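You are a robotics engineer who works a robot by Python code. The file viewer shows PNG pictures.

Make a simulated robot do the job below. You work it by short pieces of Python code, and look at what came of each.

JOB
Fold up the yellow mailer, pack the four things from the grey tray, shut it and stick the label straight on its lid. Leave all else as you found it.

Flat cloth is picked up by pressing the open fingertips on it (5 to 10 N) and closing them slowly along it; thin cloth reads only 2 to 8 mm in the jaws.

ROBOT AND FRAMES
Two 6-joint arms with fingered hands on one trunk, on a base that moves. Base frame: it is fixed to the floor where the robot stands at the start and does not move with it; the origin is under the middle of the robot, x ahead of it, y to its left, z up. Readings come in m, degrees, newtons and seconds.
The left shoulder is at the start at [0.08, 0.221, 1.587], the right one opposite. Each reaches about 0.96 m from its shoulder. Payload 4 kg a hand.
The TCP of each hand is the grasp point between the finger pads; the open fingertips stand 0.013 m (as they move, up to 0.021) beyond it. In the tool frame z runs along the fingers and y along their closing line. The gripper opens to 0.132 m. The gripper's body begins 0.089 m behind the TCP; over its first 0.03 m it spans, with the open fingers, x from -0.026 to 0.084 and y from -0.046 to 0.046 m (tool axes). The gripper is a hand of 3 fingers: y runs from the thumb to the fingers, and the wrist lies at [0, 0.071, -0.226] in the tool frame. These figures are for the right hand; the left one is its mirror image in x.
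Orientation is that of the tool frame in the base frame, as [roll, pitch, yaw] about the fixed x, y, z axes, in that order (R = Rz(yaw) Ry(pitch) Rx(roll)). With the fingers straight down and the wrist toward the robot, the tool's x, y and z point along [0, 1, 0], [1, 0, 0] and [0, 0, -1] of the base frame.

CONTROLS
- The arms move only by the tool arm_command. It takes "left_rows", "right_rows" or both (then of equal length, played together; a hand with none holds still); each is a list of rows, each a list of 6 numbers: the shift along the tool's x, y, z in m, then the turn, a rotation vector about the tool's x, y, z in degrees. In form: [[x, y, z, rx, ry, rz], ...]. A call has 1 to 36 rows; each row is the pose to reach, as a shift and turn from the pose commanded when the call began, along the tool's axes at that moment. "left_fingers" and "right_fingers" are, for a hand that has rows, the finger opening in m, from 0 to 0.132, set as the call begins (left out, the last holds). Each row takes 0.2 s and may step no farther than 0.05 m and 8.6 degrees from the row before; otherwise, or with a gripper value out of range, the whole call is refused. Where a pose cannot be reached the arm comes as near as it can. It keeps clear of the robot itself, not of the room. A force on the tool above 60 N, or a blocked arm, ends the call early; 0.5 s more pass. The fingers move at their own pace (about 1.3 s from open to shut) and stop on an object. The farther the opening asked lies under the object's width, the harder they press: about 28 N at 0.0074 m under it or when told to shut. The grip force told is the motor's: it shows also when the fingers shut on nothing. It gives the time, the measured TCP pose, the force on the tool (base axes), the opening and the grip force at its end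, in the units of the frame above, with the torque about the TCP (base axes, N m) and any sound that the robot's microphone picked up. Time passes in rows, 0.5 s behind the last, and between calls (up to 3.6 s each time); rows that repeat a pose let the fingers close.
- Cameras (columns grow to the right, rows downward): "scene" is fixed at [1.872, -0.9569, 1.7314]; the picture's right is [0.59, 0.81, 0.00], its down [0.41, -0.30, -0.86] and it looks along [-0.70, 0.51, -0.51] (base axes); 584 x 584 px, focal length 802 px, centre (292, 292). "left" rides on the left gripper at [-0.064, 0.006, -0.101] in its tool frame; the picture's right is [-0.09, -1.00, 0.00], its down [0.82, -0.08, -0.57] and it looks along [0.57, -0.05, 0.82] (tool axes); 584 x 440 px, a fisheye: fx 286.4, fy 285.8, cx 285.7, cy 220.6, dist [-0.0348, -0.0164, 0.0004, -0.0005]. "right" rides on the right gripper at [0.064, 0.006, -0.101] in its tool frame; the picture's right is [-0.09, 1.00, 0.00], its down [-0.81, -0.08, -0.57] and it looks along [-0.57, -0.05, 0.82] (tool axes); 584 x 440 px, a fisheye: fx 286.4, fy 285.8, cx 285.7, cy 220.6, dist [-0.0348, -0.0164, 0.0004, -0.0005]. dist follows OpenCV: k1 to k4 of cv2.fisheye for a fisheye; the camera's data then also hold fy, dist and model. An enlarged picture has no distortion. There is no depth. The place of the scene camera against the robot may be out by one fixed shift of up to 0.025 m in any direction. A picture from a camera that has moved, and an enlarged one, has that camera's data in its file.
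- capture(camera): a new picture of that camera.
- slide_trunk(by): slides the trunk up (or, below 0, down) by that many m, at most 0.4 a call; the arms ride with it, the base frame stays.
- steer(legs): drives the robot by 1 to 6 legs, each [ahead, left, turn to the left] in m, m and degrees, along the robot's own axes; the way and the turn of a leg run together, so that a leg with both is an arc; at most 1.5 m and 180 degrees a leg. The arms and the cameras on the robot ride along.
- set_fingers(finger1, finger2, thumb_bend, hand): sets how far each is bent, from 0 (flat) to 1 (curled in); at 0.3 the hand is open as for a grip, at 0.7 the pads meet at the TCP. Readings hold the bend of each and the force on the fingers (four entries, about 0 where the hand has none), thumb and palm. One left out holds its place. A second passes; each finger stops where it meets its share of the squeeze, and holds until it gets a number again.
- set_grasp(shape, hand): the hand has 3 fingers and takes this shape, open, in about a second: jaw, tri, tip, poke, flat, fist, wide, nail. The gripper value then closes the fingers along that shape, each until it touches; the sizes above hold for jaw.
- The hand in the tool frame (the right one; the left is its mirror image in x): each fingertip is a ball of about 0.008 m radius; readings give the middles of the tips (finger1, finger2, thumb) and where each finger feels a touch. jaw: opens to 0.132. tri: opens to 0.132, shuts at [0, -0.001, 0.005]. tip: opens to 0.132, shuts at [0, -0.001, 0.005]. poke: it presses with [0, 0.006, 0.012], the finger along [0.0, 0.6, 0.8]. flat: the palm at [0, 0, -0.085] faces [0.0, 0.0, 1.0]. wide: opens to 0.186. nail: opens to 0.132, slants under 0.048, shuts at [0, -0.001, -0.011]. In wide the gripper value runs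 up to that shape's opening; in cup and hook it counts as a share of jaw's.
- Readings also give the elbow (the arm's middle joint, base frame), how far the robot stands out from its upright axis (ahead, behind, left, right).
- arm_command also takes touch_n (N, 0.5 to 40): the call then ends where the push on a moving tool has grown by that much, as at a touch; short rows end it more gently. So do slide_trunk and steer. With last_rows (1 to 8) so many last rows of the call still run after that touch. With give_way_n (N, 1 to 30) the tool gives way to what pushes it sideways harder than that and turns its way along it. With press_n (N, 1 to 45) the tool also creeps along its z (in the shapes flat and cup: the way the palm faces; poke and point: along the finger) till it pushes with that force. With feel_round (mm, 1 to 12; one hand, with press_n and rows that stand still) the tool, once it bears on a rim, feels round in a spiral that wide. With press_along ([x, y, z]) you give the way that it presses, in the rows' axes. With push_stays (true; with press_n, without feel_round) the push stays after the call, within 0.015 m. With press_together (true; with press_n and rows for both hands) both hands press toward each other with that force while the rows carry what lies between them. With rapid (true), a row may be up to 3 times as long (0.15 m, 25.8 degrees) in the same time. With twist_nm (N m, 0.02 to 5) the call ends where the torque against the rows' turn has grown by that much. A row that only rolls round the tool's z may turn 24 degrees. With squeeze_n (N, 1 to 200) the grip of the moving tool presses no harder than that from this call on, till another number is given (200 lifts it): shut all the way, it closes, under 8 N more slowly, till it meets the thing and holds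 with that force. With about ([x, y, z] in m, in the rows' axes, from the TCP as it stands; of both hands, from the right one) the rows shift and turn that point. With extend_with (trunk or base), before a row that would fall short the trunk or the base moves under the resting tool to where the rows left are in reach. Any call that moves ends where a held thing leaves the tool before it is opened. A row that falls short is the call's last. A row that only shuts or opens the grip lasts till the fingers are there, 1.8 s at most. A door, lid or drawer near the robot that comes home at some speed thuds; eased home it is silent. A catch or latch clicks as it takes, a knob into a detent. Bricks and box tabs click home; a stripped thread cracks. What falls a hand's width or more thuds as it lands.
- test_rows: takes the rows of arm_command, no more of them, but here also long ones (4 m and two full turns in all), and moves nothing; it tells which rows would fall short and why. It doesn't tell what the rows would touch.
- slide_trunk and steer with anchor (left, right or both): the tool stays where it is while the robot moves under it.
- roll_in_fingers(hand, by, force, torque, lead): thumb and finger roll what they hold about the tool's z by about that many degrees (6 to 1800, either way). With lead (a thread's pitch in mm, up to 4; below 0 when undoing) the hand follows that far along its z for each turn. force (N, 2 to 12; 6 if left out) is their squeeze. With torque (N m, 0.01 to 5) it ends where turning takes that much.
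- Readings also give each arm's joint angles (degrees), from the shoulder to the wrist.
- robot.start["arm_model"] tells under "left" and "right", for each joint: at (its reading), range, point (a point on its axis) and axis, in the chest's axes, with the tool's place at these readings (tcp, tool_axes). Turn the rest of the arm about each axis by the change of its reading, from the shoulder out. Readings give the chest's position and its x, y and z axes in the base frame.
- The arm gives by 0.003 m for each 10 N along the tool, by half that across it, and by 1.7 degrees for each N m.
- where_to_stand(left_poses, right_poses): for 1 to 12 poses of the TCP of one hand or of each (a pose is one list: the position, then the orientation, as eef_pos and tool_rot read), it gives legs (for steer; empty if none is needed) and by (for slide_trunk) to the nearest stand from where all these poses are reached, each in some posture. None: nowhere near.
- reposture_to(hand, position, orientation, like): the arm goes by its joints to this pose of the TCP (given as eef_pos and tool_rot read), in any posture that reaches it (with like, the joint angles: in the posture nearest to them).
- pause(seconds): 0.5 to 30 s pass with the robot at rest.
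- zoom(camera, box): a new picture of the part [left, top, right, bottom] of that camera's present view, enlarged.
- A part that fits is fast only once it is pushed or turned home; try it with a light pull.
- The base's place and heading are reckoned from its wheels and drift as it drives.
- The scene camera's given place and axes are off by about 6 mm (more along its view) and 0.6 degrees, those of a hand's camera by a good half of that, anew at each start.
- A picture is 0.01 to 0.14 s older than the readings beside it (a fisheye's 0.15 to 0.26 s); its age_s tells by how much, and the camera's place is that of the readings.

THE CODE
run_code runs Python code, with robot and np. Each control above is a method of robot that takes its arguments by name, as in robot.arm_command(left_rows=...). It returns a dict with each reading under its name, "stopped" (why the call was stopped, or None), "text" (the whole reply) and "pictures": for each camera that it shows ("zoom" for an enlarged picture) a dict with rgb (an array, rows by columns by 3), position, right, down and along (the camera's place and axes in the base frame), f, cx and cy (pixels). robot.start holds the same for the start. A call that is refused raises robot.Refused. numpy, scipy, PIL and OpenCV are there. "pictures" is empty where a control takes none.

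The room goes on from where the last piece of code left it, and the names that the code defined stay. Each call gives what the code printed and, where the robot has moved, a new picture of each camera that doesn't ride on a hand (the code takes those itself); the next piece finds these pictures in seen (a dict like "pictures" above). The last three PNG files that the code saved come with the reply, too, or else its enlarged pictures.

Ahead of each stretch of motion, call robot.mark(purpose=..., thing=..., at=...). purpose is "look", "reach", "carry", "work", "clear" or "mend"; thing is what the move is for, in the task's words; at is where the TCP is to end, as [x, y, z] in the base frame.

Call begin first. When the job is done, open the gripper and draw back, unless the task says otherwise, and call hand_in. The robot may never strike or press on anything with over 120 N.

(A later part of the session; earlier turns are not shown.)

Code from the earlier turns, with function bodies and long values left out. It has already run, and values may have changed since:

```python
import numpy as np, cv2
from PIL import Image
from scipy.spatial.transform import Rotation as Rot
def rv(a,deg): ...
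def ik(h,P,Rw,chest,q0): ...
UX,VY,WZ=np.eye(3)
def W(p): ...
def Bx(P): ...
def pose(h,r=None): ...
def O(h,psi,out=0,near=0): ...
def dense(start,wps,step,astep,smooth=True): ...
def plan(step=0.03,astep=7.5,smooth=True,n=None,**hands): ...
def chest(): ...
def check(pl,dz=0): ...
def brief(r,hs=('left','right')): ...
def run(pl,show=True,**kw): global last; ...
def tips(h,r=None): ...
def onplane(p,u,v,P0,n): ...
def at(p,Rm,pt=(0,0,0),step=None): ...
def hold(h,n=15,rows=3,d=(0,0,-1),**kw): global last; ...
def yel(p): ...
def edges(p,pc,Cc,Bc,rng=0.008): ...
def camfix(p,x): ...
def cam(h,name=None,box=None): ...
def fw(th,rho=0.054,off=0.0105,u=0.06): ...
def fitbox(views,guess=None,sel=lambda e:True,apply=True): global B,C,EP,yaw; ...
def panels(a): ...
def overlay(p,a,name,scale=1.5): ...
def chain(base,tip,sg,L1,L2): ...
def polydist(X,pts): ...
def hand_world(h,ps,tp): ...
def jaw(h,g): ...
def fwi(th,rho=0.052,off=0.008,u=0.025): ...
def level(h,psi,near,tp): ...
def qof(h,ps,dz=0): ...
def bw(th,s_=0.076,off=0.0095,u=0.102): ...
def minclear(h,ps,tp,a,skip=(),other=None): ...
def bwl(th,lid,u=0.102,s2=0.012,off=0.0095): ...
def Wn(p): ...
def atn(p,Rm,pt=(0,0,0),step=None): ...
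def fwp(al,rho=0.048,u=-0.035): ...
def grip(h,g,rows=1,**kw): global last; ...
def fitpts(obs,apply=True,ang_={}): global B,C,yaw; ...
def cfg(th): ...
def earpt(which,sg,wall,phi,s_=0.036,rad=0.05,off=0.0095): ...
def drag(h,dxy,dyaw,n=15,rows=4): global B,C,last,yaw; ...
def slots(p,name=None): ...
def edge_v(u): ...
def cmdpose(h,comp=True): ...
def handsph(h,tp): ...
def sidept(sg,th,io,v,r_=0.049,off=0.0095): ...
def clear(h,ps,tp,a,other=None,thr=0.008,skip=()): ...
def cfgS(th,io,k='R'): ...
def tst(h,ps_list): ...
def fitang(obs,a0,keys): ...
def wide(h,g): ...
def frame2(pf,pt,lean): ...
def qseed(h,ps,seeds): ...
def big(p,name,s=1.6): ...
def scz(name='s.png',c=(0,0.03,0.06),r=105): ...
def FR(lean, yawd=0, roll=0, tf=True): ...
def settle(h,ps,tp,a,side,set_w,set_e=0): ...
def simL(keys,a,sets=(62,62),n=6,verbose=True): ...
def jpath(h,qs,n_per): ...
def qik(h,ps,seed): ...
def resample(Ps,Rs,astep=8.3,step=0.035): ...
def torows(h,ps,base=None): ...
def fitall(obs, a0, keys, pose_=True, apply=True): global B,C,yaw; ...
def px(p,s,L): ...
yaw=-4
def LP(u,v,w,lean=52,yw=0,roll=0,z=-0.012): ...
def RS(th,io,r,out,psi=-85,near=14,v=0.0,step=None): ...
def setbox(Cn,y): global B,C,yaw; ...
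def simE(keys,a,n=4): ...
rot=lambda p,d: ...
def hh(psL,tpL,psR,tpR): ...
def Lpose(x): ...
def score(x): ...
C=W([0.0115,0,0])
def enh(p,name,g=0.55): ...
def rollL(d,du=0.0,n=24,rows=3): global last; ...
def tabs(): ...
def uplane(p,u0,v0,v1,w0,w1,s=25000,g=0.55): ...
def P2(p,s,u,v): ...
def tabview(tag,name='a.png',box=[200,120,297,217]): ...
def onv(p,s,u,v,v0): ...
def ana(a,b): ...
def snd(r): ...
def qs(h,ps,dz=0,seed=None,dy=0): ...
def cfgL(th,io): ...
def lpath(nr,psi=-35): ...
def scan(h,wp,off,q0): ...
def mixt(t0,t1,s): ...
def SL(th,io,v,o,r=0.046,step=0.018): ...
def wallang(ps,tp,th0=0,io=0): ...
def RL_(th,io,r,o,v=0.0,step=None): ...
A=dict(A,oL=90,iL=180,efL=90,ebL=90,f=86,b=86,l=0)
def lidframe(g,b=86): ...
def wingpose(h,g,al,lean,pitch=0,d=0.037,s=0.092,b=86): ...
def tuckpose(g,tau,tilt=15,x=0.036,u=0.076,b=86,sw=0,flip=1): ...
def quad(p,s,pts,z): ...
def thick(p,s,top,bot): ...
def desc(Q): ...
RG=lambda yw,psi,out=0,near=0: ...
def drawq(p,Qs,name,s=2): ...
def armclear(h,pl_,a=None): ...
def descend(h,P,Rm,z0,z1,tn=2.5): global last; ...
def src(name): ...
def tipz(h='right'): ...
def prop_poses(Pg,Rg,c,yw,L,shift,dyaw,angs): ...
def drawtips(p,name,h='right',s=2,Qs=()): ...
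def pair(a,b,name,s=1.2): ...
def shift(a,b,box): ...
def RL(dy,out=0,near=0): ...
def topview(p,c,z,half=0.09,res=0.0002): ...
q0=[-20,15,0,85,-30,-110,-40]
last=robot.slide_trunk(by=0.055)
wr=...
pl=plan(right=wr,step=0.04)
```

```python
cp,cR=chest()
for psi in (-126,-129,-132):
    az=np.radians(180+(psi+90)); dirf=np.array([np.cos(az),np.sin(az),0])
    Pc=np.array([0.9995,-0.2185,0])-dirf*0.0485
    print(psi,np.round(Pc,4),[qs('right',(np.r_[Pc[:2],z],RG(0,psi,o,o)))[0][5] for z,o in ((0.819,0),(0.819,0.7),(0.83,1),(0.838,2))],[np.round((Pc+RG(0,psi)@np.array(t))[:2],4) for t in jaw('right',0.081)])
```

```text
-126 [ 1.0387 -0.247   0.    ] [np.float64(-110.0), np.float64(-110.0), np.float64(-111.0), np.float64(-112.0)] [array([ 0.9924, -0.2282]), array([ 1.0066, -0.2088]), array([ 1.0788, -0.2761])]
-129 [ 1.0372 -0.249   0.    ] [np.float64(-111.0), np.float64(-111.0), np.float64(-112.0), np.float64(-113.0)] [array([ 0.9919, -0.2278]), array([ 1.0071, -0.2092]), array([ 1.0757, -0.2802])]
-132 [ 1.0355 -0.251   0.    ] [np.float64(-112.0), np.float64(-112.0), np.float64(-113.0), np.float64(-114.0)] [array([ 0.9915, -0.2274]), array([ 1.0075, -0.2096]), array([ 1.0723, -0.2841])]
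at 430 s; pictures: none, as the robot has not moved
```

```python
Pc=np.array([1.0366,-0.2497,0]); Rc=RG(0,-130,0.4,0.4)
last=robot.arm_command(right_rows=torows('right',[(np.r_[Pc[:2],0.841],RG(0,-127,2,2)),(np.r_[Pc[:2],0.837],RG(0,-130,1,1))]),right_fingers=0.0805); tipz()
last=robot.arm_command(right_rows=torows('right',[(np.r_[Pc[:2],z],Rc) for z in (0.832,0.827,0.822,0.818)]),touch_n=2); brief(last,['right']); tipz()
pR=cam('right'); drawtips(pR,'r.png'); sz=cam('scene',None,[285,365,375,448]); big(sz,'s.png',1.6)
```

```text
tcp [ 1.0364 -0.2493  0.8397] tipz [np.float64(0.836), np.float64(0.8352), np.float64(0.8344)] y [ 0.0473  0.0477 -0.0493] w 0.0798 ff [0.1, 0.0, 0.0, 0.0, 0.1, 0.2]
right tcp [0.2171 0.006  0.0147] F [-0.3315  0.6856 -0.3   ] w 0.0805 ff [0.0, 0.3, 0.1, 0.1, 0.0, 0.0]
t 432.9 stopped stopped in row 4 (right hand): the force on the tool changed by as much as was asked; the commanded pose now lies on the row's line, as far along as the tool got ["right joints allow a turn about the tool's z of: [20.0, -130.0]", "stopped in row 4 (right hand): the force on the tool changed by as much as was asked; the commanded pose now lies on the row's line, as far along as the tool got"]
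tcp [ 1.0364 -0.2502  0.8184] tipz [np.float64(0.8141), np.float64(0.8133), np.float64(0.8137)] y [ 0.0473  0.0477 -0.0493] w 0.0805 ff [0.0, 0.3, 0.1, 0.1, 0.0, 0.0]
touch rel (mm) [None, array([ 3.5, -5.8, -1. ]), None]
at 433 s; pictures: scene, r.png, s.png
```

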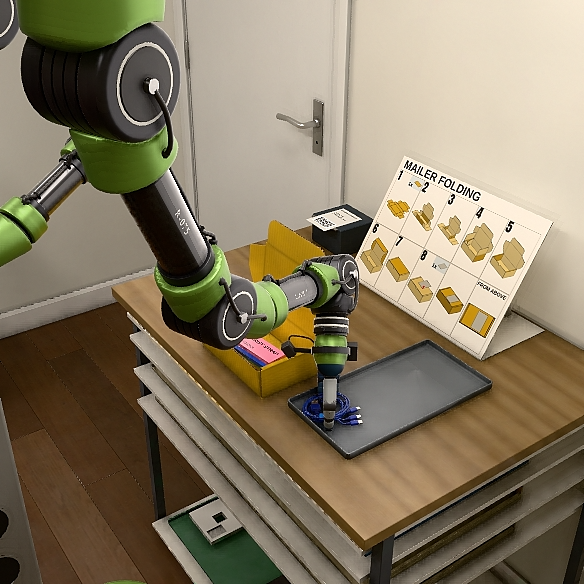

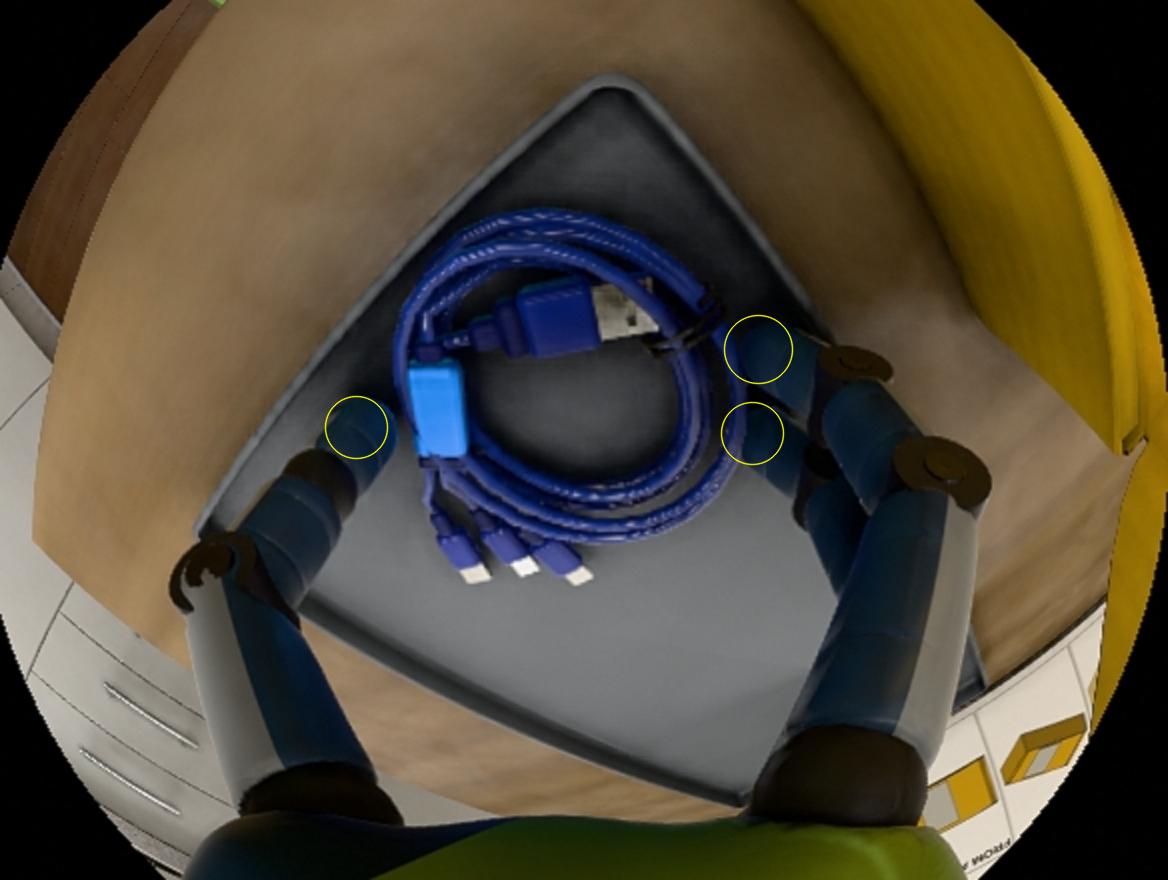

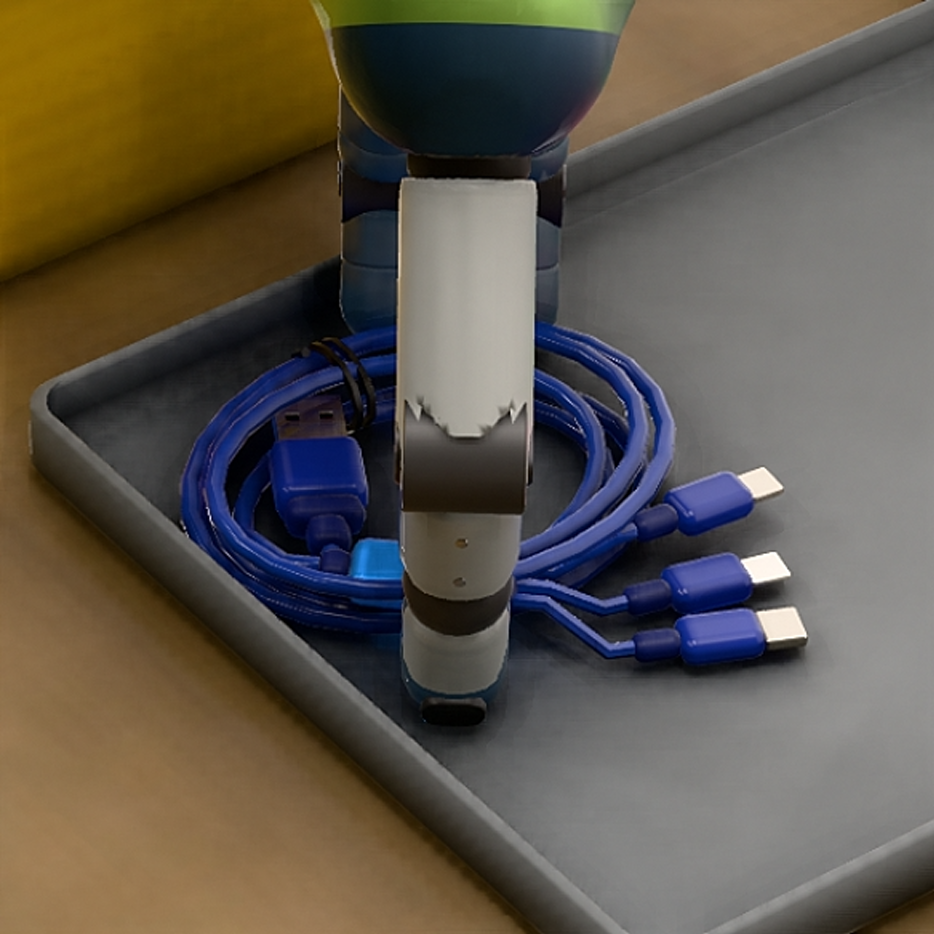

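```python
last=robot.arm_command(right_rows=[[0,0,-0.0004,0,0,0]]*3,right_fingers=0.055,squeeze_n=6); brief(last,['right']); tipz(); print(last['right_finger_force'])
pR=cam('right'); drawtips(pR,'r.png')
im,f=topview(pR,(1.045,-0.245),0.816); P0,R0=pose('right')
for t in last['right_fingertips']:
    X=P0+R0@np.array(t); cv2.circle(im,f(X[0],X[1]),40,(255,255,0),1)
Image.fromarray(im).save('s.png')
```

```text
right tcp [0.2163 0.0063 0.0144] F [-0.4813 -0.4223 -0.3   ] w 0.0685 ff [2.0, 2.8, 0.0, 0.1, 5.2, 0.0]
t 434.2 stopped None ["right joints allow a turn about the tool's z of: [20.0, -130.0]"]
tcp [ 1.0356 -0.2499  0.8181] tipz [np.float64(0.8123), np.float64(0.8125), np.float64(0.8134)] y [ 0.0419  0.0449 -0.0423] w 0.0685 ff [2.0, 2.8, 0.0, 0.1, 5.2, 0.0]
touch rel (mm) [array([-2.8, -5.8, -1.5]), array([ 5.5, -5.2, -1. ]), array([-1.9,  7.7, -0.2])]
5.9
at 434 s; pictures: scene, r.png, s.png
```

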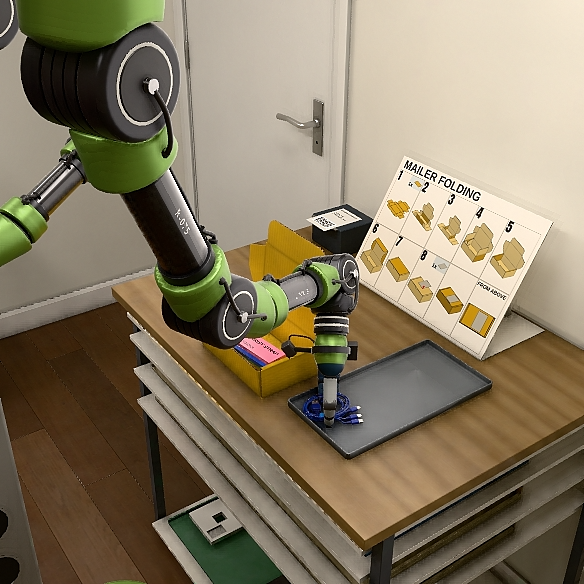

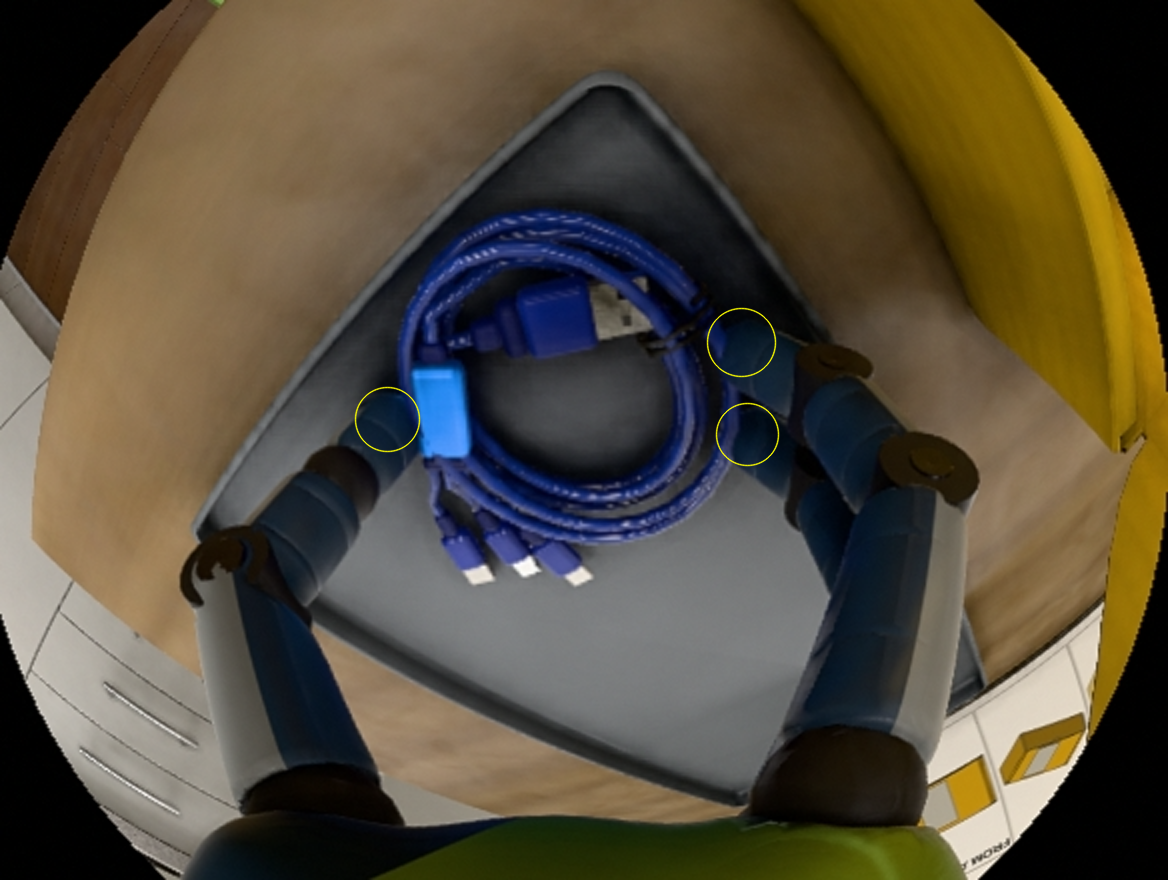

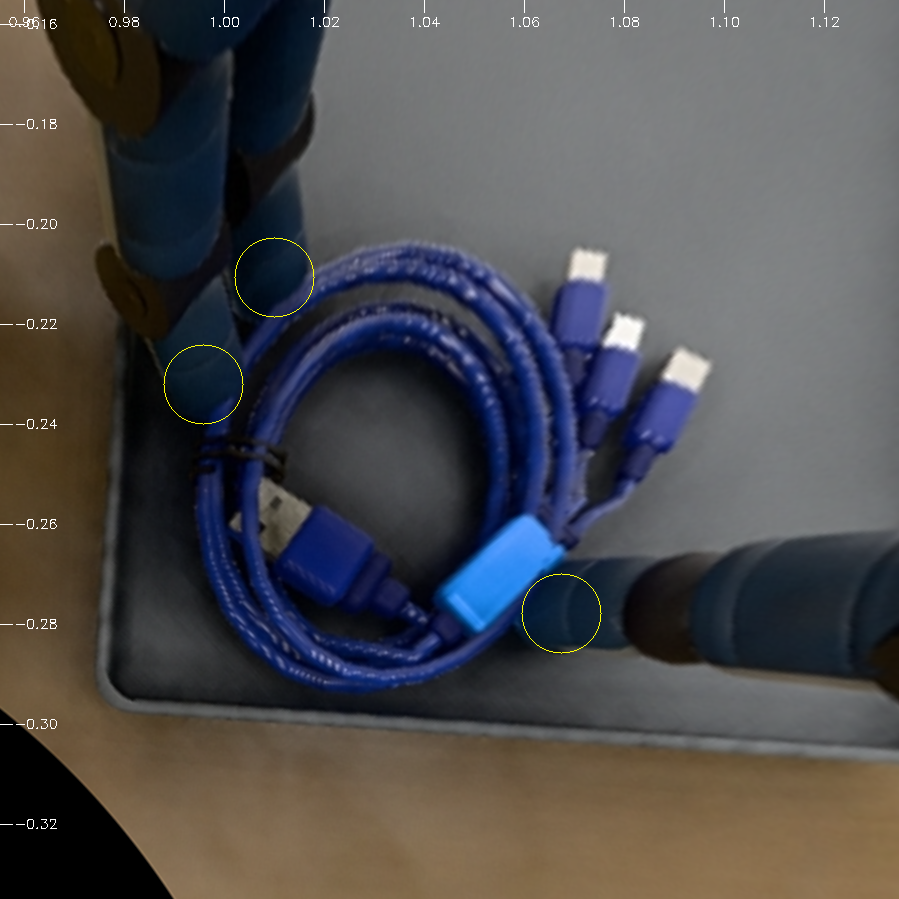

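```python
P0,R0=pose('right')
ol=np.array([(0.995,-0.255),(1.003,-0.281),(1.028,-0.294),(1.055,-0.283),(1.069,-0.262),(1.097,-0.228),(1.092,-0.224),(1.076,-0.205),(1.069,-0.205),(1.037,-0.203),(1.012,-0.214)])+[0.001,-0.003]
zb=P0[2]-0.8040
olT=np.array([R0.T@(np.r_[o,0.8040]-P0) for o in ol])
def RC(dy,out=0,near=0): return rv(UX,near)@rv(VY,out)@rv(WZ,dy)@rv(VY,-0.4)@rv(UX,-0.4)@R0
fin=W([0.002,0.002,0.0218+zb+0.002])
wr=[(P0+[0,0.001,0.010],RC(0,0.6,0.6),0.010),(P0+[-0.003,0.001,0.04],RC(8,4,4),0.028),(np.array([1.005,-0.252,0.893]),RC(24,6,7)),(np.array([0.92,-0.255,0.902]),RC(36,5,6)),(W([0.018,-0.002,0.096]),RC(38,4,4),0.035),(W([0.003,0.001,0.062]),RC(34,1.5,1.5),0.025),(fin,RC(32),0.014)]
plc=plan(right=wr,step=0.04); check(plc); print(armclear('right',plc['right']))
for ps in plc['right']:
    cs=np.array([Bx(ps[0]+ps[1]@o) for o in olT])
    print(np.round(Bx(ps[0]),3),'min',np.round(cs.min(0),3),'max',np.round(cs.max(0),3),clear('right',ps,jaw('right',0.07),A,thr=0.016))
```

```text
right rows 13 err 0.0 min margin (2, array([ -19.,   14.,    0.,   72.,  -23., -113.,  -41.])) end [-43.  40.   0.  26. -25. -98. -37.]
every row is in reach
right fingertips at the last pose, as now bent (base frame): [[0.778, -0.251, 0.836], [0.779, -0.227, 0.836], [0.863, -0.251, 0.838]]
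[30, 49, 63, 74, 80, 78, 83, 82, 78, 68, 45, 33, 25]
[0.216 0.007 0.023] min [ 0.177 -0.04   0.009] max [0.278 0.051 0.01 ] thT/table:12 f2T/table:13 f1T/table:13
[0.215 0.007 0.045] min [ 0.176 -0.04   0.029] max [0.273 0.055 0.034] 
[0.21  0.007 0.065] min [ 0.173 -0.039  0.047] max [0.264 0.059 0.055] 
[0.198 0.005 0.081] min [ 0.163 -0.04   0.062] max [0.248 0.06  0.073] 
[0.181 0.002 0.091] min [ 0.144 -0.041  0.07 ] max [0.226 0.06  0.083] 
[ 0.145 -0.001  0.096] min [ 0.107 -0.045  0.076] max [0.185 0.058 0.088] 
[ 0.103 -0.004  0.098] min [ 0.064 -0.049  0.078] max [0.14  0.056 0.09 ] 
[ 0.065 -0.004  0.098] min [ 0.026 -0.049  0.079] max [0.102 0.055 0.089] 
[ 0.03  -0.003  0.097] min [-0.009 -0.048  0.078] max [0.068 0.057 0.087] 
[ 0.012 -0.001  0.091] min [-0.027 -0.047  0.073] max [0.05  0.058 0.08 ] 
[0.003 0.001 0.065] min [-0.035 -0.045  0.049] max [0.041 0.06  0.053] 
[0.002 0.002 0.049] min [-0.035 -0.044  0.035] max [0.042 0.06  0.036] 
[0.002 0.002 0.038] min [-0.035 -0.044  0.023] max [0.043 0.06  0.024]
at 434 s; pictures: scene
```

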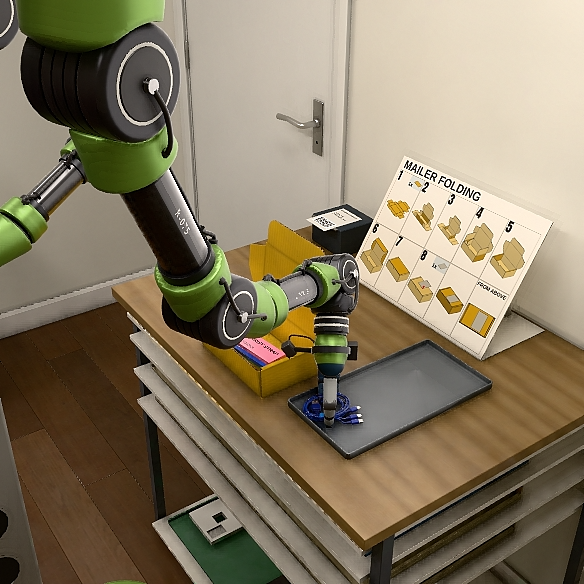

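```python
fin=W([0.003,-0.001,0.0218+zb+0.002])
wr=[(P0+[0,0.001,0.010],RC(0,0.6,0.6),0.010),(P0+[-0.003,0.001,0.04],RC(8,4,4),0.028),(np.array([1.005,-0.252,0.893]),RC(24,6,7)),(np.array([0.92,-0.256,0.902]),RC(35,5,6)),(W([0.018,-0.004,0.096]),RC(36,4,4),0.035),(W([0.004,-0.002,0.062]),RC(32,1.5,1.5),0.025),(fin,RC(29),0.014)]
plc=plan(right=wr,step=0.04); t_=tst('right',plc['right']); print(t_)
assert 'every row' in t_
robot.mark(purpose='carry',thing='cable into the mailer',at=[float(x) for x in fin])
run(plc,squeeze_n=9); tipz()
if not last['stopped'] and last['right_wrist_force'][2]<1.2:
    last=robot.arm_command(right_rows=[[0,0,z,0,0,0] for z in (0.003,0.006)],touch_n=1.5); brief(last,['right']); tipz()
pR=cam('right'); drawtips(pR,'r.png'); s7=scz(None,c=(0.0,0.0,0.05),r=70); big(s7,'s.png',1.6)
```

```text
every row is in reach
right tcp [ 0.0038 -0.0008  0.0399] F [ 0.2316 -0.6902 -1.    ] w 0.0597 ff [3.5, 3.6, 0.1, 0.0, 7.5, 0.1]
t 438.1 stopped None ["right joints allow a turn about the tool's z of: [20.0, -130.0]"]
tcp [ 0.823  -0.2473  0.8436] tipz [np.float64(0.8383), np.float64(0.8391), np.float64(0.8396)] y [ 0.0375  0.0408 -0.0381] w 0.0597 ff [3.5, 3.6, 0.1, 0.0, 7.5, 0.1]
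touch rel (mm) [array([-1.8, -5.7, -0.6]), array([ 2.1, -6.4,  0.1]), array([-0.9,  7.3, -0.1])]
right tcp [ 0.0037 -0.0012  0.0385] F [ 0.8219 -0.4631  0.6   ] w 0.0594 ff [4.5, 4.1, 0.1, 0.0, 7.6, 0.0]
t 439.1 stopped stopped in row 2 (right hand): the force on the tool changed by as much as was asked; the commanded pose now lies on the row's line, as far along as the tool got ["right joints allow a turn about the tool's z of: [20.0, -130.0]", "stopped in row 2 (right hand): the force on the tool changed by as much as was asked; the commanded pose now lies on the row's line, as far along as the tool got"]
tcp [ 0.8229 -0.2477  0.8422] tipz [np.float64(0.8371), np.float64(0.8377), np.float64(0.8382)] y [ 0.0362  0.0408 -0.0381] w 0.0594 ff [4.5, 4.1, 0.1, 0.0, 7.6, 0.0]
touch rel (mm) [array([-1.8, -3. ,  2.3]), array([ 2.4, -5.9,  2.1]), array([-0.8,  7.1,  0.3])]
at 439 s; pictures: scene, r.png, s.png
```

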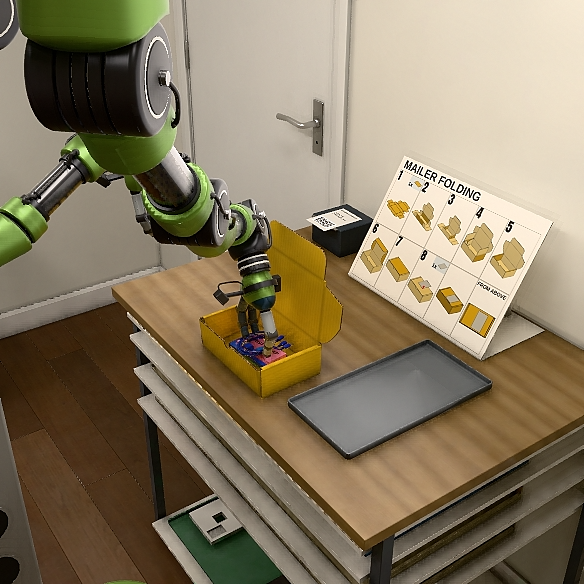

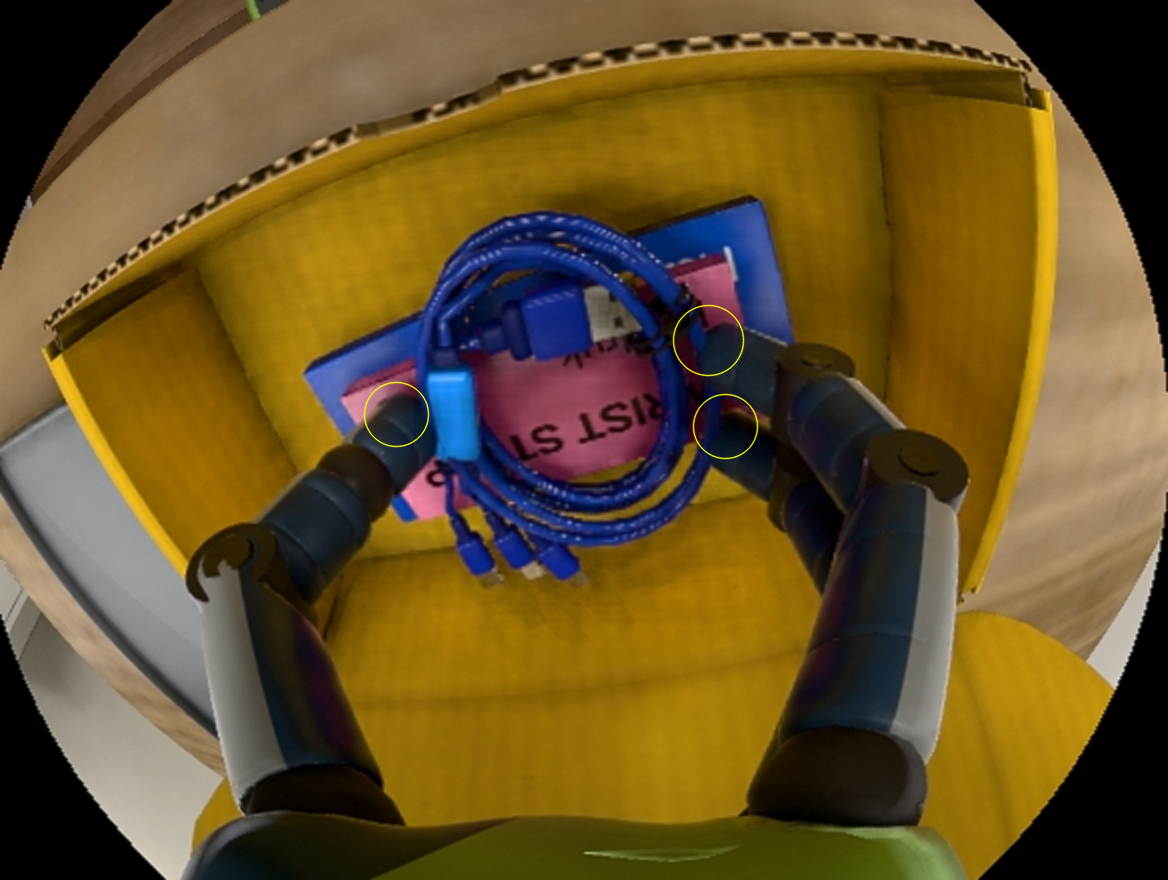

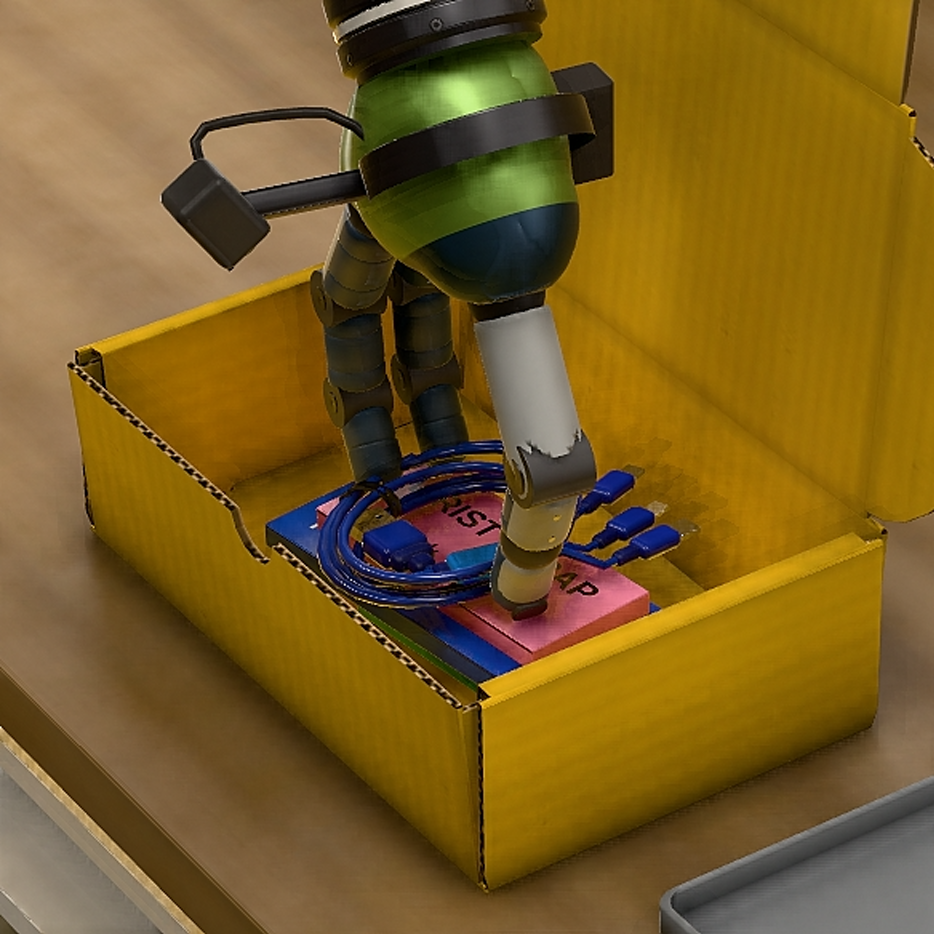

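```python
s8=scz(None,c=(0.0,0.04,0.12),r=105); overlay(s8,A,'s.png',1.7)
pL=cam('left'); overlay(pL,A,'l.png',2)
print(A,C,yaw); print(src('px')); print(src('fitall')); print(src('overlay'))
```

```text
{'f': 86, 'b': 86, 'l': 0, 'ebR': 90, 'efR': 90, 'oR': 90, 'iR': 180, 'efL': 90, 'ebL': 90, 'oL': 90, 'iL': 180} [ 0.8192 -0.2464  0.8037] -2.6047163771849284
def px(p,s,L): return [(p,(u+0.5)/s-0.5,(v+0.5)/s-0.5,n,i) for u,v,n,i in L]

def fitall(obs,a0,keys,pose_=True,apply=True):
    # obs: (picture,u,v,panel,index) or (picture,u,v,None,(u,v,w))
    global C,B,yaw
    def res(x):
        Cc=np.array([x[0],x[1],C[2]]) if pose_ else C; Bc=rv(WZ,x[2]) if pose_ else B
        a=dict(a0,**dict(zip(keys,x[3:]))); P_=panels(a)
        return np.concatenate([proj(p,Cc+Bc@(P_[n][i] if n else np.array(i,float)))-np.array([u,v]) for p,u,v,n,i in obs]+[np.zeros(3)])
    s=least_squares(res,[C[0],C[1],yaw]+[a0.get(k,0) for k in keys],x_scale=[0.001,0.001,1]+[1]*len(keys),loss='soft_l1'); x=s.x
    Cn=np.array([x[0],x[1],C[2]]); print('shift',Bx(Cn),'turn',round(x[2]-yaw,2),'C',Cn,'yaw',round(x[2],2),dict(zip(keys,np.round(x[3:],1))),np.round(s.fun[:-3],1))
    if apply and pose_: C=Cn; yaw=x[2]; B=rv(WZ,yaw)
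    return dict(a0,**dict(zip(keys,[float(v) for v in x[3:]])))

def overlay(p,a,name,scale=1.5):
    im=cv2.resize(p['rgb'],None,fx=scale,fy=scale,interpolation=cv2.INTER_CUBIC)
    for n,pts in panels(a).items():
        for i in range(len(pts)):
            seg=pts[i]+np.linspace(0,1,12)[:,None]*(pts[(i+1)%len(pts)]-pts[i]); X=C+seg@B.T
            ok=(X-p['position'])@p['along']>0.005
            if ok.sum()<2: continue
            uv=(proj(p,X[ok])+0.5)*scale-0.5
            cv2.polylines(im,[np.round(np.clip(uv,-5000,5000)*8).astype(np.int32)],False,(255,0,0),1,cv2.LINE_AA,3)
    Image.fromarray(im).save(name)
at 439 s; pictures: s.png, l.png
```

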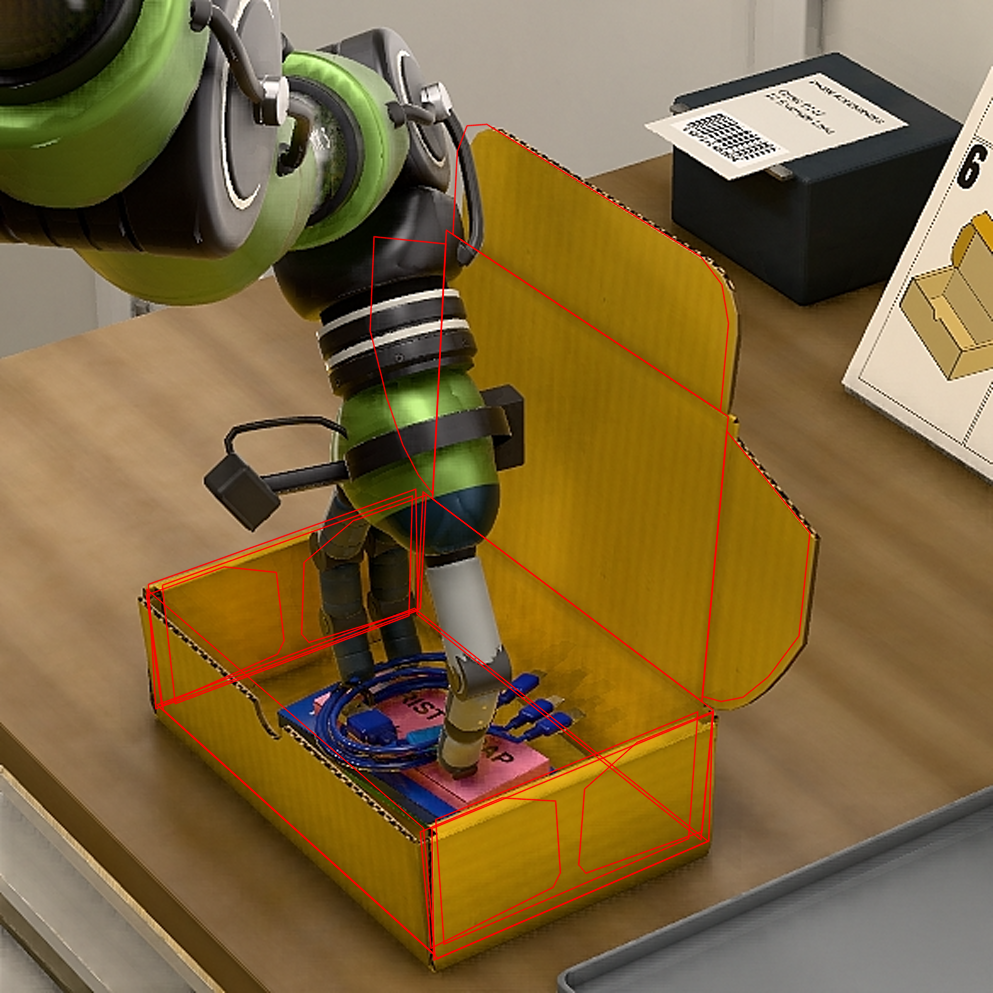

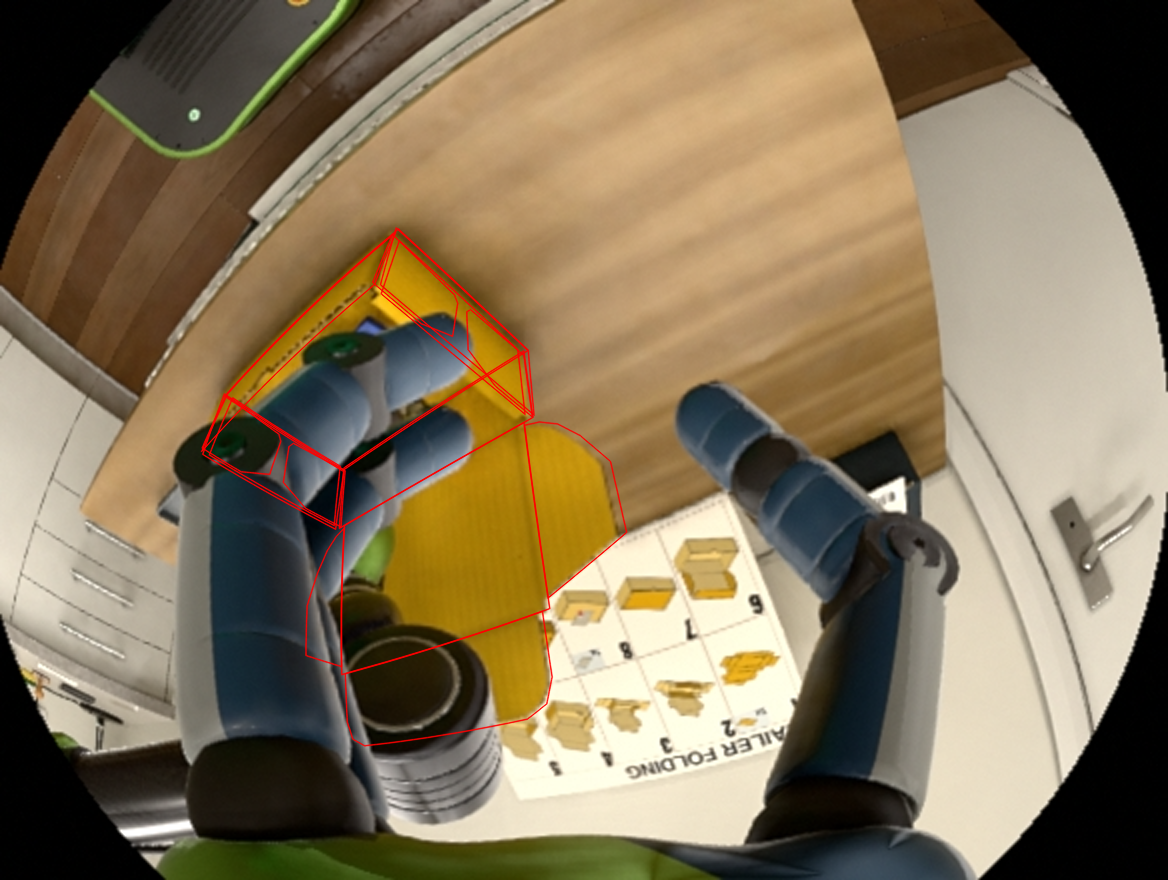

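```python
def wp2(h,g,al,lean,dal=0,pitch=0,d=0.037,s=0.092,up=0,push=0):
    Pp,Rp=wingpose(h,g,al,lean,pitch,d,s-push); pt=Pp+Rp@np.array([0,0,0.004])
    _,Rm=wingpose(h,g,al+dal,lean,pitch,d,s)
    return (pt-Rm@np.array([0,0,0.004+up]),Rm)
def Aw(g,al,t=0): return dict(A,l=g+4,wR=al,wL=al,t=t)
cp,cR=chest()
qL0=[-10,10,0,100,10,-70,165]; qR0=[-40,10,0,100,-30,-70,-130]
for dz in (0,0.03,0.08):
    print('dz',dz)
    for h in ('left','right'):
        q=list(last[h+'_joint angles']); out=[]
        for g,al,lean,dal,up in ((-4.5,0,-5,12,0.04),(-4.5,0,-5,12,0),(-4.5,45,3,5,0),(0,94,15,0,0),(25,94,15,0,0),(47,94,15,0,0),(47,94,15,0,0.04)):
            ps=wp2(h,g,al,lean,dal if h=='left' else 0,up=up); q,e,mg=ik(h,ps[0],ps[1],(cp+[0,0,dz],cR),q); print('  ',h,g,al,np.round(q),round(e,4),round(mg), clear(h,ps,jaw(h,0.002),Aw(g,al),thr=0.012,skip=()) if dz==0 else '')
```

```text
dz 0
   left -4.5 0 [  -1.    7.    0.  105.   -9.  -73. -169.] 0.0 3 f2T/wL:7
   left -4.5 0 [  -1.    6.    0.  100.   -9.  -66. -168.] 0.0 4 f2T/wL:-3 f1T/wL:2 thT/wL:2 f2d/wL:4 thd/wL:7 f1d/wL:9
   left -4.5 45 [  -5.   10.    0.   96.  -29.  -87. -130.] 0.0 28 f2T/wL:-2 f1T/wL:1 thT/wL:2 f2d/wL:5 f1d/wL:7 thd/wL:9
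   left 0 94 [  -4.   10.    0.   96.  -26. -108.  -90.] 0.0 7 f2T/wL:-1 f1T/wL:-1 thT/wL:2 f2d/wL:4 f1d/wL:4 thd/wL:10 f2p/t:10
   left 25 94 [ -6. -11.   0. 112. -27. -81. -76.] 0.0 34 f1T/wL:-1 f2T/wL:-1 thT/wL:2 f1d/wL:4 f2d/wL:4 thd/wL:10 f2p/t:10
   left 47 94 [ -8. -25.   0. 108. -41. -49. -50.] 0.0 39 f2T/wL:-1 f1T/wL:-1 thT/wL:2 f2d/wL:4 f1d/wL:4 thd/wL:10 f2p/t:10
   left 47 94 [ -6. -30.   0. 116. -39. -50. -54.] 0.0 31 f2T/wL:7 f2p/t:11
   right -4.5 0 [ -25.   12.    0.   99.  -17.  -74. -155.] 0.0 17 f2T/wR:9
   right -4.5 0 [ -24.   11.    0.   94.  -17.  -68. -153.] 0.0 19 f1T/wR:-1 f2T/wR:-1 thT/wR:2 f1d/wR:6 f2d/wR:6 thd/wR:8
   right -4.5 45 [ -29.   18.    0.   85.  -33.  -95. -112.] 0.0 20 f2T/wR:0 f1T/wR:0 thT/wR:2 f1d/wR:6 f2d/wR:6 thd/wR:9
   right 0 94 [ -28.   19.    0.   85.  -23. -116.  -65.] 0.0 -1 f1T/wR:-1 f2T/wR:-1 thT/wR:2 f1d/wR:4 f2d/wR:4 thd/wR:10 f2p/t:10
   right 25 94 [-38.   0.   0. 100. -34. -98. -47.] 0.0 17 f2T/wR:-1 f1T/wR:-1 thT/wR:2 f1d/wR:4 f2d/wR:4 thd/wR:10 f2p/t:10
   right 47 94 [-49.  -9.   0.  96. -50. -83. -20.] 0.0 32 f1T/wR:-1 f2T/wR:-1 thT/wR:2 f1d/wR:4 f2d/wR:4 thd/wR:10 f2p/t:10
   right 47 94 [-52. -14.   0. 104. -50. -88. -21.] 0.0 27 f2T/wR:7 f2p/t:11
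dz 0.03
   left -4.5 0 [  -1.    6.    0.  101.   -9.  -68. -168.] 0.0 4 
   left -4.5 0 [  -1.    5.    0.   96.   -9.  -61. -167.] 0.0 5 
   left -4.5 45 [  -5.    9.    0.   92.  -29.  -83. -128.] 0.0 32 
   left 0 94 [  -4.   10.    0.   92.  -26. -104.  -88.] 0.0 11 
   left 25 94 [ -6. -12.   0. 107. -28. -77. -74.] 0.0 38 
   left 47 94 [ -8. -24.   0. 102. -44. -46. -45.] 0.0 42 
   left 47 94 [ -6. -29.   0. 110. -42. -46. -50.] 0.0 37 
   right -4.5 0 [ -25.   11.    0.   95.  -17.  -69. -154.] 0.0 18 
   right -4.5 0 [ -25.   10.    0.   89.  -18.  -63. -152.] 0.0 20 
   right -4.5 45 [ -29.   18.    0.   81.  -33.  -91. -109.] 0.0 24 
   right 0 94 [ -28.   18.    0.   80.  -22. -111.  -63.] 0.0 4 
   right 25 94 [-38.   0.   0.  96. -33. -94. -44.] 0.0 21 
   right 47 94 [-49.  -8.   0.  90. -51. -80. -16.] 0.0 35 
   right 47 94 [-52. -13.   0.  99. -50. -84. -17.] 0.0 31 
dz 0.08
   left -4.5 0 [  -1.    5.    0.   94.  -10.  -60. -167.] 0.0 5 
   left -4.5 0 [  -1.    5.    0.   87.  -10.  -53. -166.] 0.0 6 
   left -4.5 45 [  -5.    9.    0.   84.  -30.  -76. -124.] 0.0 39 
   left 0 94 [ -4.   9.   0.  84. -25. -96. -85.] 0.0 19 
   left 25 94 [ -6. -11.   0.  99. -29. -69. -69.] 0.0 46 
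   left 47 94 [ -8. -21.   0.  91. -51. -40. -37.] 0.0 45 
   left 47 94 [ -6. -27.   0. 100. -48. -40. -42.] 0.0 39 
   right -4.5 0 [ -25.   10.    0.   88.  -18.  -62. -151.] 0.0 21 
   right -4.5 0 [ -25.   11.    0.   81.  -20.  -55. -148.] 0.0 24 
   right -4.5 45 [ -29.   18.    0.   72.  -33.  -84. -104.] 0.0 31 
   right 0 94 [ -28.   18.    0.   72.  -21. -103.  -59.] 0.0 12 
   right 25 94 [-38.   1.   0.  87. -33. -87. -40.] 0.0 28 
   right 47 94 [-49.  -6.   0.  79. -52. -74.  -9.] 0.0 41 
   right 47 94 [-52. -11.   0.  88. -51. -79. -11.] 0.0 36
at 439 s; pictures: none, as the robot has not moved
```

```python
cp,cR=chest(); ch=(cp+[0,0,0.075],cR)
def bestik(h,ps,ch,seeds):
    best=None
    for q0 in seeds:
        q,e,mg=ik(h,ps[0],ps[1],ch,q0)
        if e<0.002 and (best is None or mg>best[2]): best=(np.round(q),round(e,4),round(mg))
    return best
seedsR=[[-20,10,0,80,40,-80,-100],[-20,10,0,80,-40,-80,-40],[-10,20,0,70,60,-60,0],[0,0,0,90,80,-60,-120],[-30,0,0,80,20,-40,-150]]
for g in (40,):
  for tilt,sw in ((15,0),(25,0),(15,20),(25,20),(15,-15)):
    print('g',g,'tilt',tilt,'sw',sw)
    q=[-20,10,0,80,20,-80,-80]
    for tau in (0,45,85):
        ps=tuckpose(g,tau,tilt,sw=sw); q,e,mg=ik('right',*ps,ch,q); print('   ',tau,np.round(q),round(e,4),round(mg),clear('right',ps,jaw('right',0.002),Aw(g,90,tau),thr=0.008))
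print('tip edge pinch')
for g,tau,lean in ((35,0,60),(35,45,72),(35,85,85)):
    Hh,a_,n_=lidframe(g); t=np.radians(tau); e_=np.cos(t)*a_+np.sin(t)*n_
    for yw in (0,20,35):
        Rm=rv(WZ,yw)@O('right',0,0,lean); ps=at(Hh+0.131*a_+0.045*e_+[0.04,0,0],Rm,[0,0,0.004]); print('   ',tau,lean,yw,bestik('right',ps,ch,seedsR+[[-40,-20,0,80,-60,-20,-90],[-40,-20,0,80,0,30,-150]]))
```

```text
g 40 tilt 15 sw 0
    0 [  -5.   19.    0.   51.   43. -110.  -67.] 0.0 5 thT/t:0 f2T/t:1 f1T/t:1 thd/t:4
    45 [ -7.  -0.   0.  79.  36. -81. -87.] 0.0 34 thT/t:0 f1T/t:1 f2T/t:1 thd/t:4
    85 [  -9.   -9.    0.   80.   47.  -41. -120.] 0.0 52 thd/wR:-6 thT/t:0 f1T/t:1 f2T/t:1 thd/t:4
g 40 tilt 25 sw 0
    0 [  -8.   23.    0.   48.   35. -114.  -68.] 0.0 1 thT/t:0 f2T/t:0 f1T/t:0 thd/t:2
    45 [-11.  -0.   0.  85.  26. -85. -80.] 0.0 30 thT/t:0 f1T/t:0 f2T/t:0 thd/t:2
    85 [-15. -13.   0.  88.  25. -38. -97.] 0.0 53 thd/wR:-2 thT/t:0 f2T/t:0 f1T/t:0 thd/t:2
g 40 tilt 15 sw 20
    0 [  -7.    7.    0.   76.   40. -110.  -42.] 0.0 5 thT/t:0 f2T/t:1 f1T/t:1 thd/t:4
    45 [-11. -11.   0.  91.  33. -68. -66.] 0.0 47 thT/t:0 f2T/t:1 f1T/t:1 thd/t:4
    85 [ -14.  -14.    0.   76.   67.  -23. -121.] 0.0 51 thd/wR:-3 thT/t:0 f2T/t:1 f1T/t:1 thd/t:4
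g 40 tilt 25 sw 20
    0 [ -10.   13.    0.   71.   34. -116.  -42.] 0.0 -1 thT/t:0 f2T/t:0 f1T/t:0 thd/t:2
    45 [-15.  -9.   0.  95.  22. -76. -57.] 0.0 39 thT/t:0 f2T/t:0 f1T/t:0 thd/t:2
    85 [-21. -17.   0.  85.  22. -21. -73.] 0.0 49 thT/t:0 f1T/t:0 f2T/t:0 thd/wR:1 thd/t:2
g 40 tilt 15 sw -15
    0 [  -5.   37.    0.   12.   40. -101.  -93.] 0.0054 10 thT/t:0 f1T/t:1 f2T/t:1 thd/t:4
    45 [  -7.    9.    0.   68.   36.  -87. -101.] 0.0 28 thT/t:0 f1T/t:1 f2T/t:1 thd/t:4
    85 [  -9.   -5.    0.   81.   38.  -53. -123.] 0.0 49 thd/wR:-9 thT/t:0 f2T/t:1 f1T/t:1 thd/t:4
tip edge pinch
    0 60 0 (array([ -64.,   -6.,    0.,   79., -108.,  -69.,  -68.]), np.float64(0.0), 43)
    0 60 20 (array([ -53.,  -15.,    0.,   87., -126.,  -44.,  -51.]), np.float64(0.0), 38)
    0 60 35 (array([ -40.,  -18.,    0.,   90., -168.,  -29.,  -12.]), np.float64(0.0), -4)
    45 72 0 (array([ -68.,    0.,    0.,   57., -120.,  -85.,  -52.]), np.float64(0.0), 30)
    45 72 20 (array([ -58.,  -10.,    0.,   68., -140.,  -66.,  -36.]), np.float64(0.0), 24)
    45 72 35 (array([ -43.,  -14.,    0.,   71., -169.,  -55.,  -10.]), np.float64(0.0), -5)
    85 85 0 None
    85 85 20 (array([ -56.,   10.,    0.,   22., -150.,  -98.,  -18.]), np.float64(0.0), 14)
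    85 85 35 (array([ -42.,    3.,    0.,   31., -173.,  -90.,   -5.]), np.float64(0.0), -9)
at 439 s; pictures: none, as the robot has not moved
```

```python
robot.mark(purpose='clear',thing='cable',at=[0.823,-0.248,0.917])
last=robot.arm_command(right_rows=[[0,0,-0.0005,0,0,0]]*3+[[0,0,-0.003,0,0,0]],right_fingers=0.088,squeeze_n=200); tipz()
last=robot.slide_trunk(by=0.075); brief(last); print(last['trunk travel left (down, up)'])
gR=wp2('right',-4.5,0,-3,0,up=0.04); gL=wp2('left',-4.5,0,-5,13,up=0.04)
wr=[(W([0.04,-0.008,0.165]),O('right',-75,2,4)),(W([0.115,0.025,0.205]),O('right',-30,0,2)),gR]
wl=[(0.5*(pose('left')[0]+gL[0])+[0,0,0.01],Rot.from_matrix([pose('left')[1],gL[1]]).mean().as_matrix()),gL]
pl=plan(left=wl,right=wr,step=0.04,astep=8.2); check(pl)
print([clear('right',ps,jaw('right',max(0.04,0.088-0.015*i)),A,thr=0.012) for i,ps in enumerate(pl['right'])],armclear('right',pl['right']))
print([clear('left',ps,jaw('left',0.04),A,thr=0.012) for i,ps in enumerate(pl['left'])],armclear('left',pl['left']))
print([hh(a,jaw('left',0.04),b,jaw('right',0.06))[0] for a,b in zip(pl['left'],pl['right'])])
pR=cam('right'); big(pR,'r.png',2)
```

```text
tcp [ 0.8227 -0.2481  0.8451] tipz [np.float64(0.8403), np.float64(0.839), np.float64(0.8413)] y [ 0.0534  0.0521 -0.0536] w 0.088 ff [0.0, 0.0, 0.1, 0.0, 0.1, 0.0]
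left tcp [-0.2178 -0.083   0.3097] F [-0.3678 -0.7175 -0.4   ] w 0.0443 ff [0.0, 0.1, 0.0, 0.1, 0.0, 0.0]
right tcp [ 0.0028 -0.0015  0.1151] F [ 0.4405 -0.8809  0.5   ] w 0.088 ff [0.1, 0.0, 0.0, 0.0, 0.1, 0.0]
t 442.8 stopped None []
[-0.828, 0.012]
left rows 13 err 0.0 min margin (6, array([  -1.,    5.,    0.,   95.,  -11.,  -61., -166.])) end [  -1.    5.    0.   95.  -11.  -61. -166.]
right rows 13 err 0.0 min margin (8, array([ -44.,   24.,    0.,   61.,  -33., -107.,  -55.])) end [ -24.   12.    0.   87.  -17.  -64. -152.]
every row is in reach
left fingertips at the last pose, as now bent (base frame): [[0.684, -0.194, 0.997], [0.707, -0.19, 0.997], [0.684, -0.131, 0.999]]
right fingertips at the last pose, as now bent (base frame): [[0.968, -0.226, 0.998], [0.944, -0.224, 0.997], [0.961, -0.12, 0.996]]
['', '', '', '', '', '', '', '', '', '', '', '', ''] [93, 116, 136, 147, 156, 163, 167, 169, 169, 165, 160, 154, 147]
['', '', '', '', '', '', '', '', '', '', '', '', ''] [330, 314, 299, 283, 268, 252, 236, 221, 205, 189, 173, 157, 142]
[83, 81, 82, 86, 82, 84, 90, 98, 105, 115, 124, 132, 139]
at 443 s; pictures: scene, r.png
```

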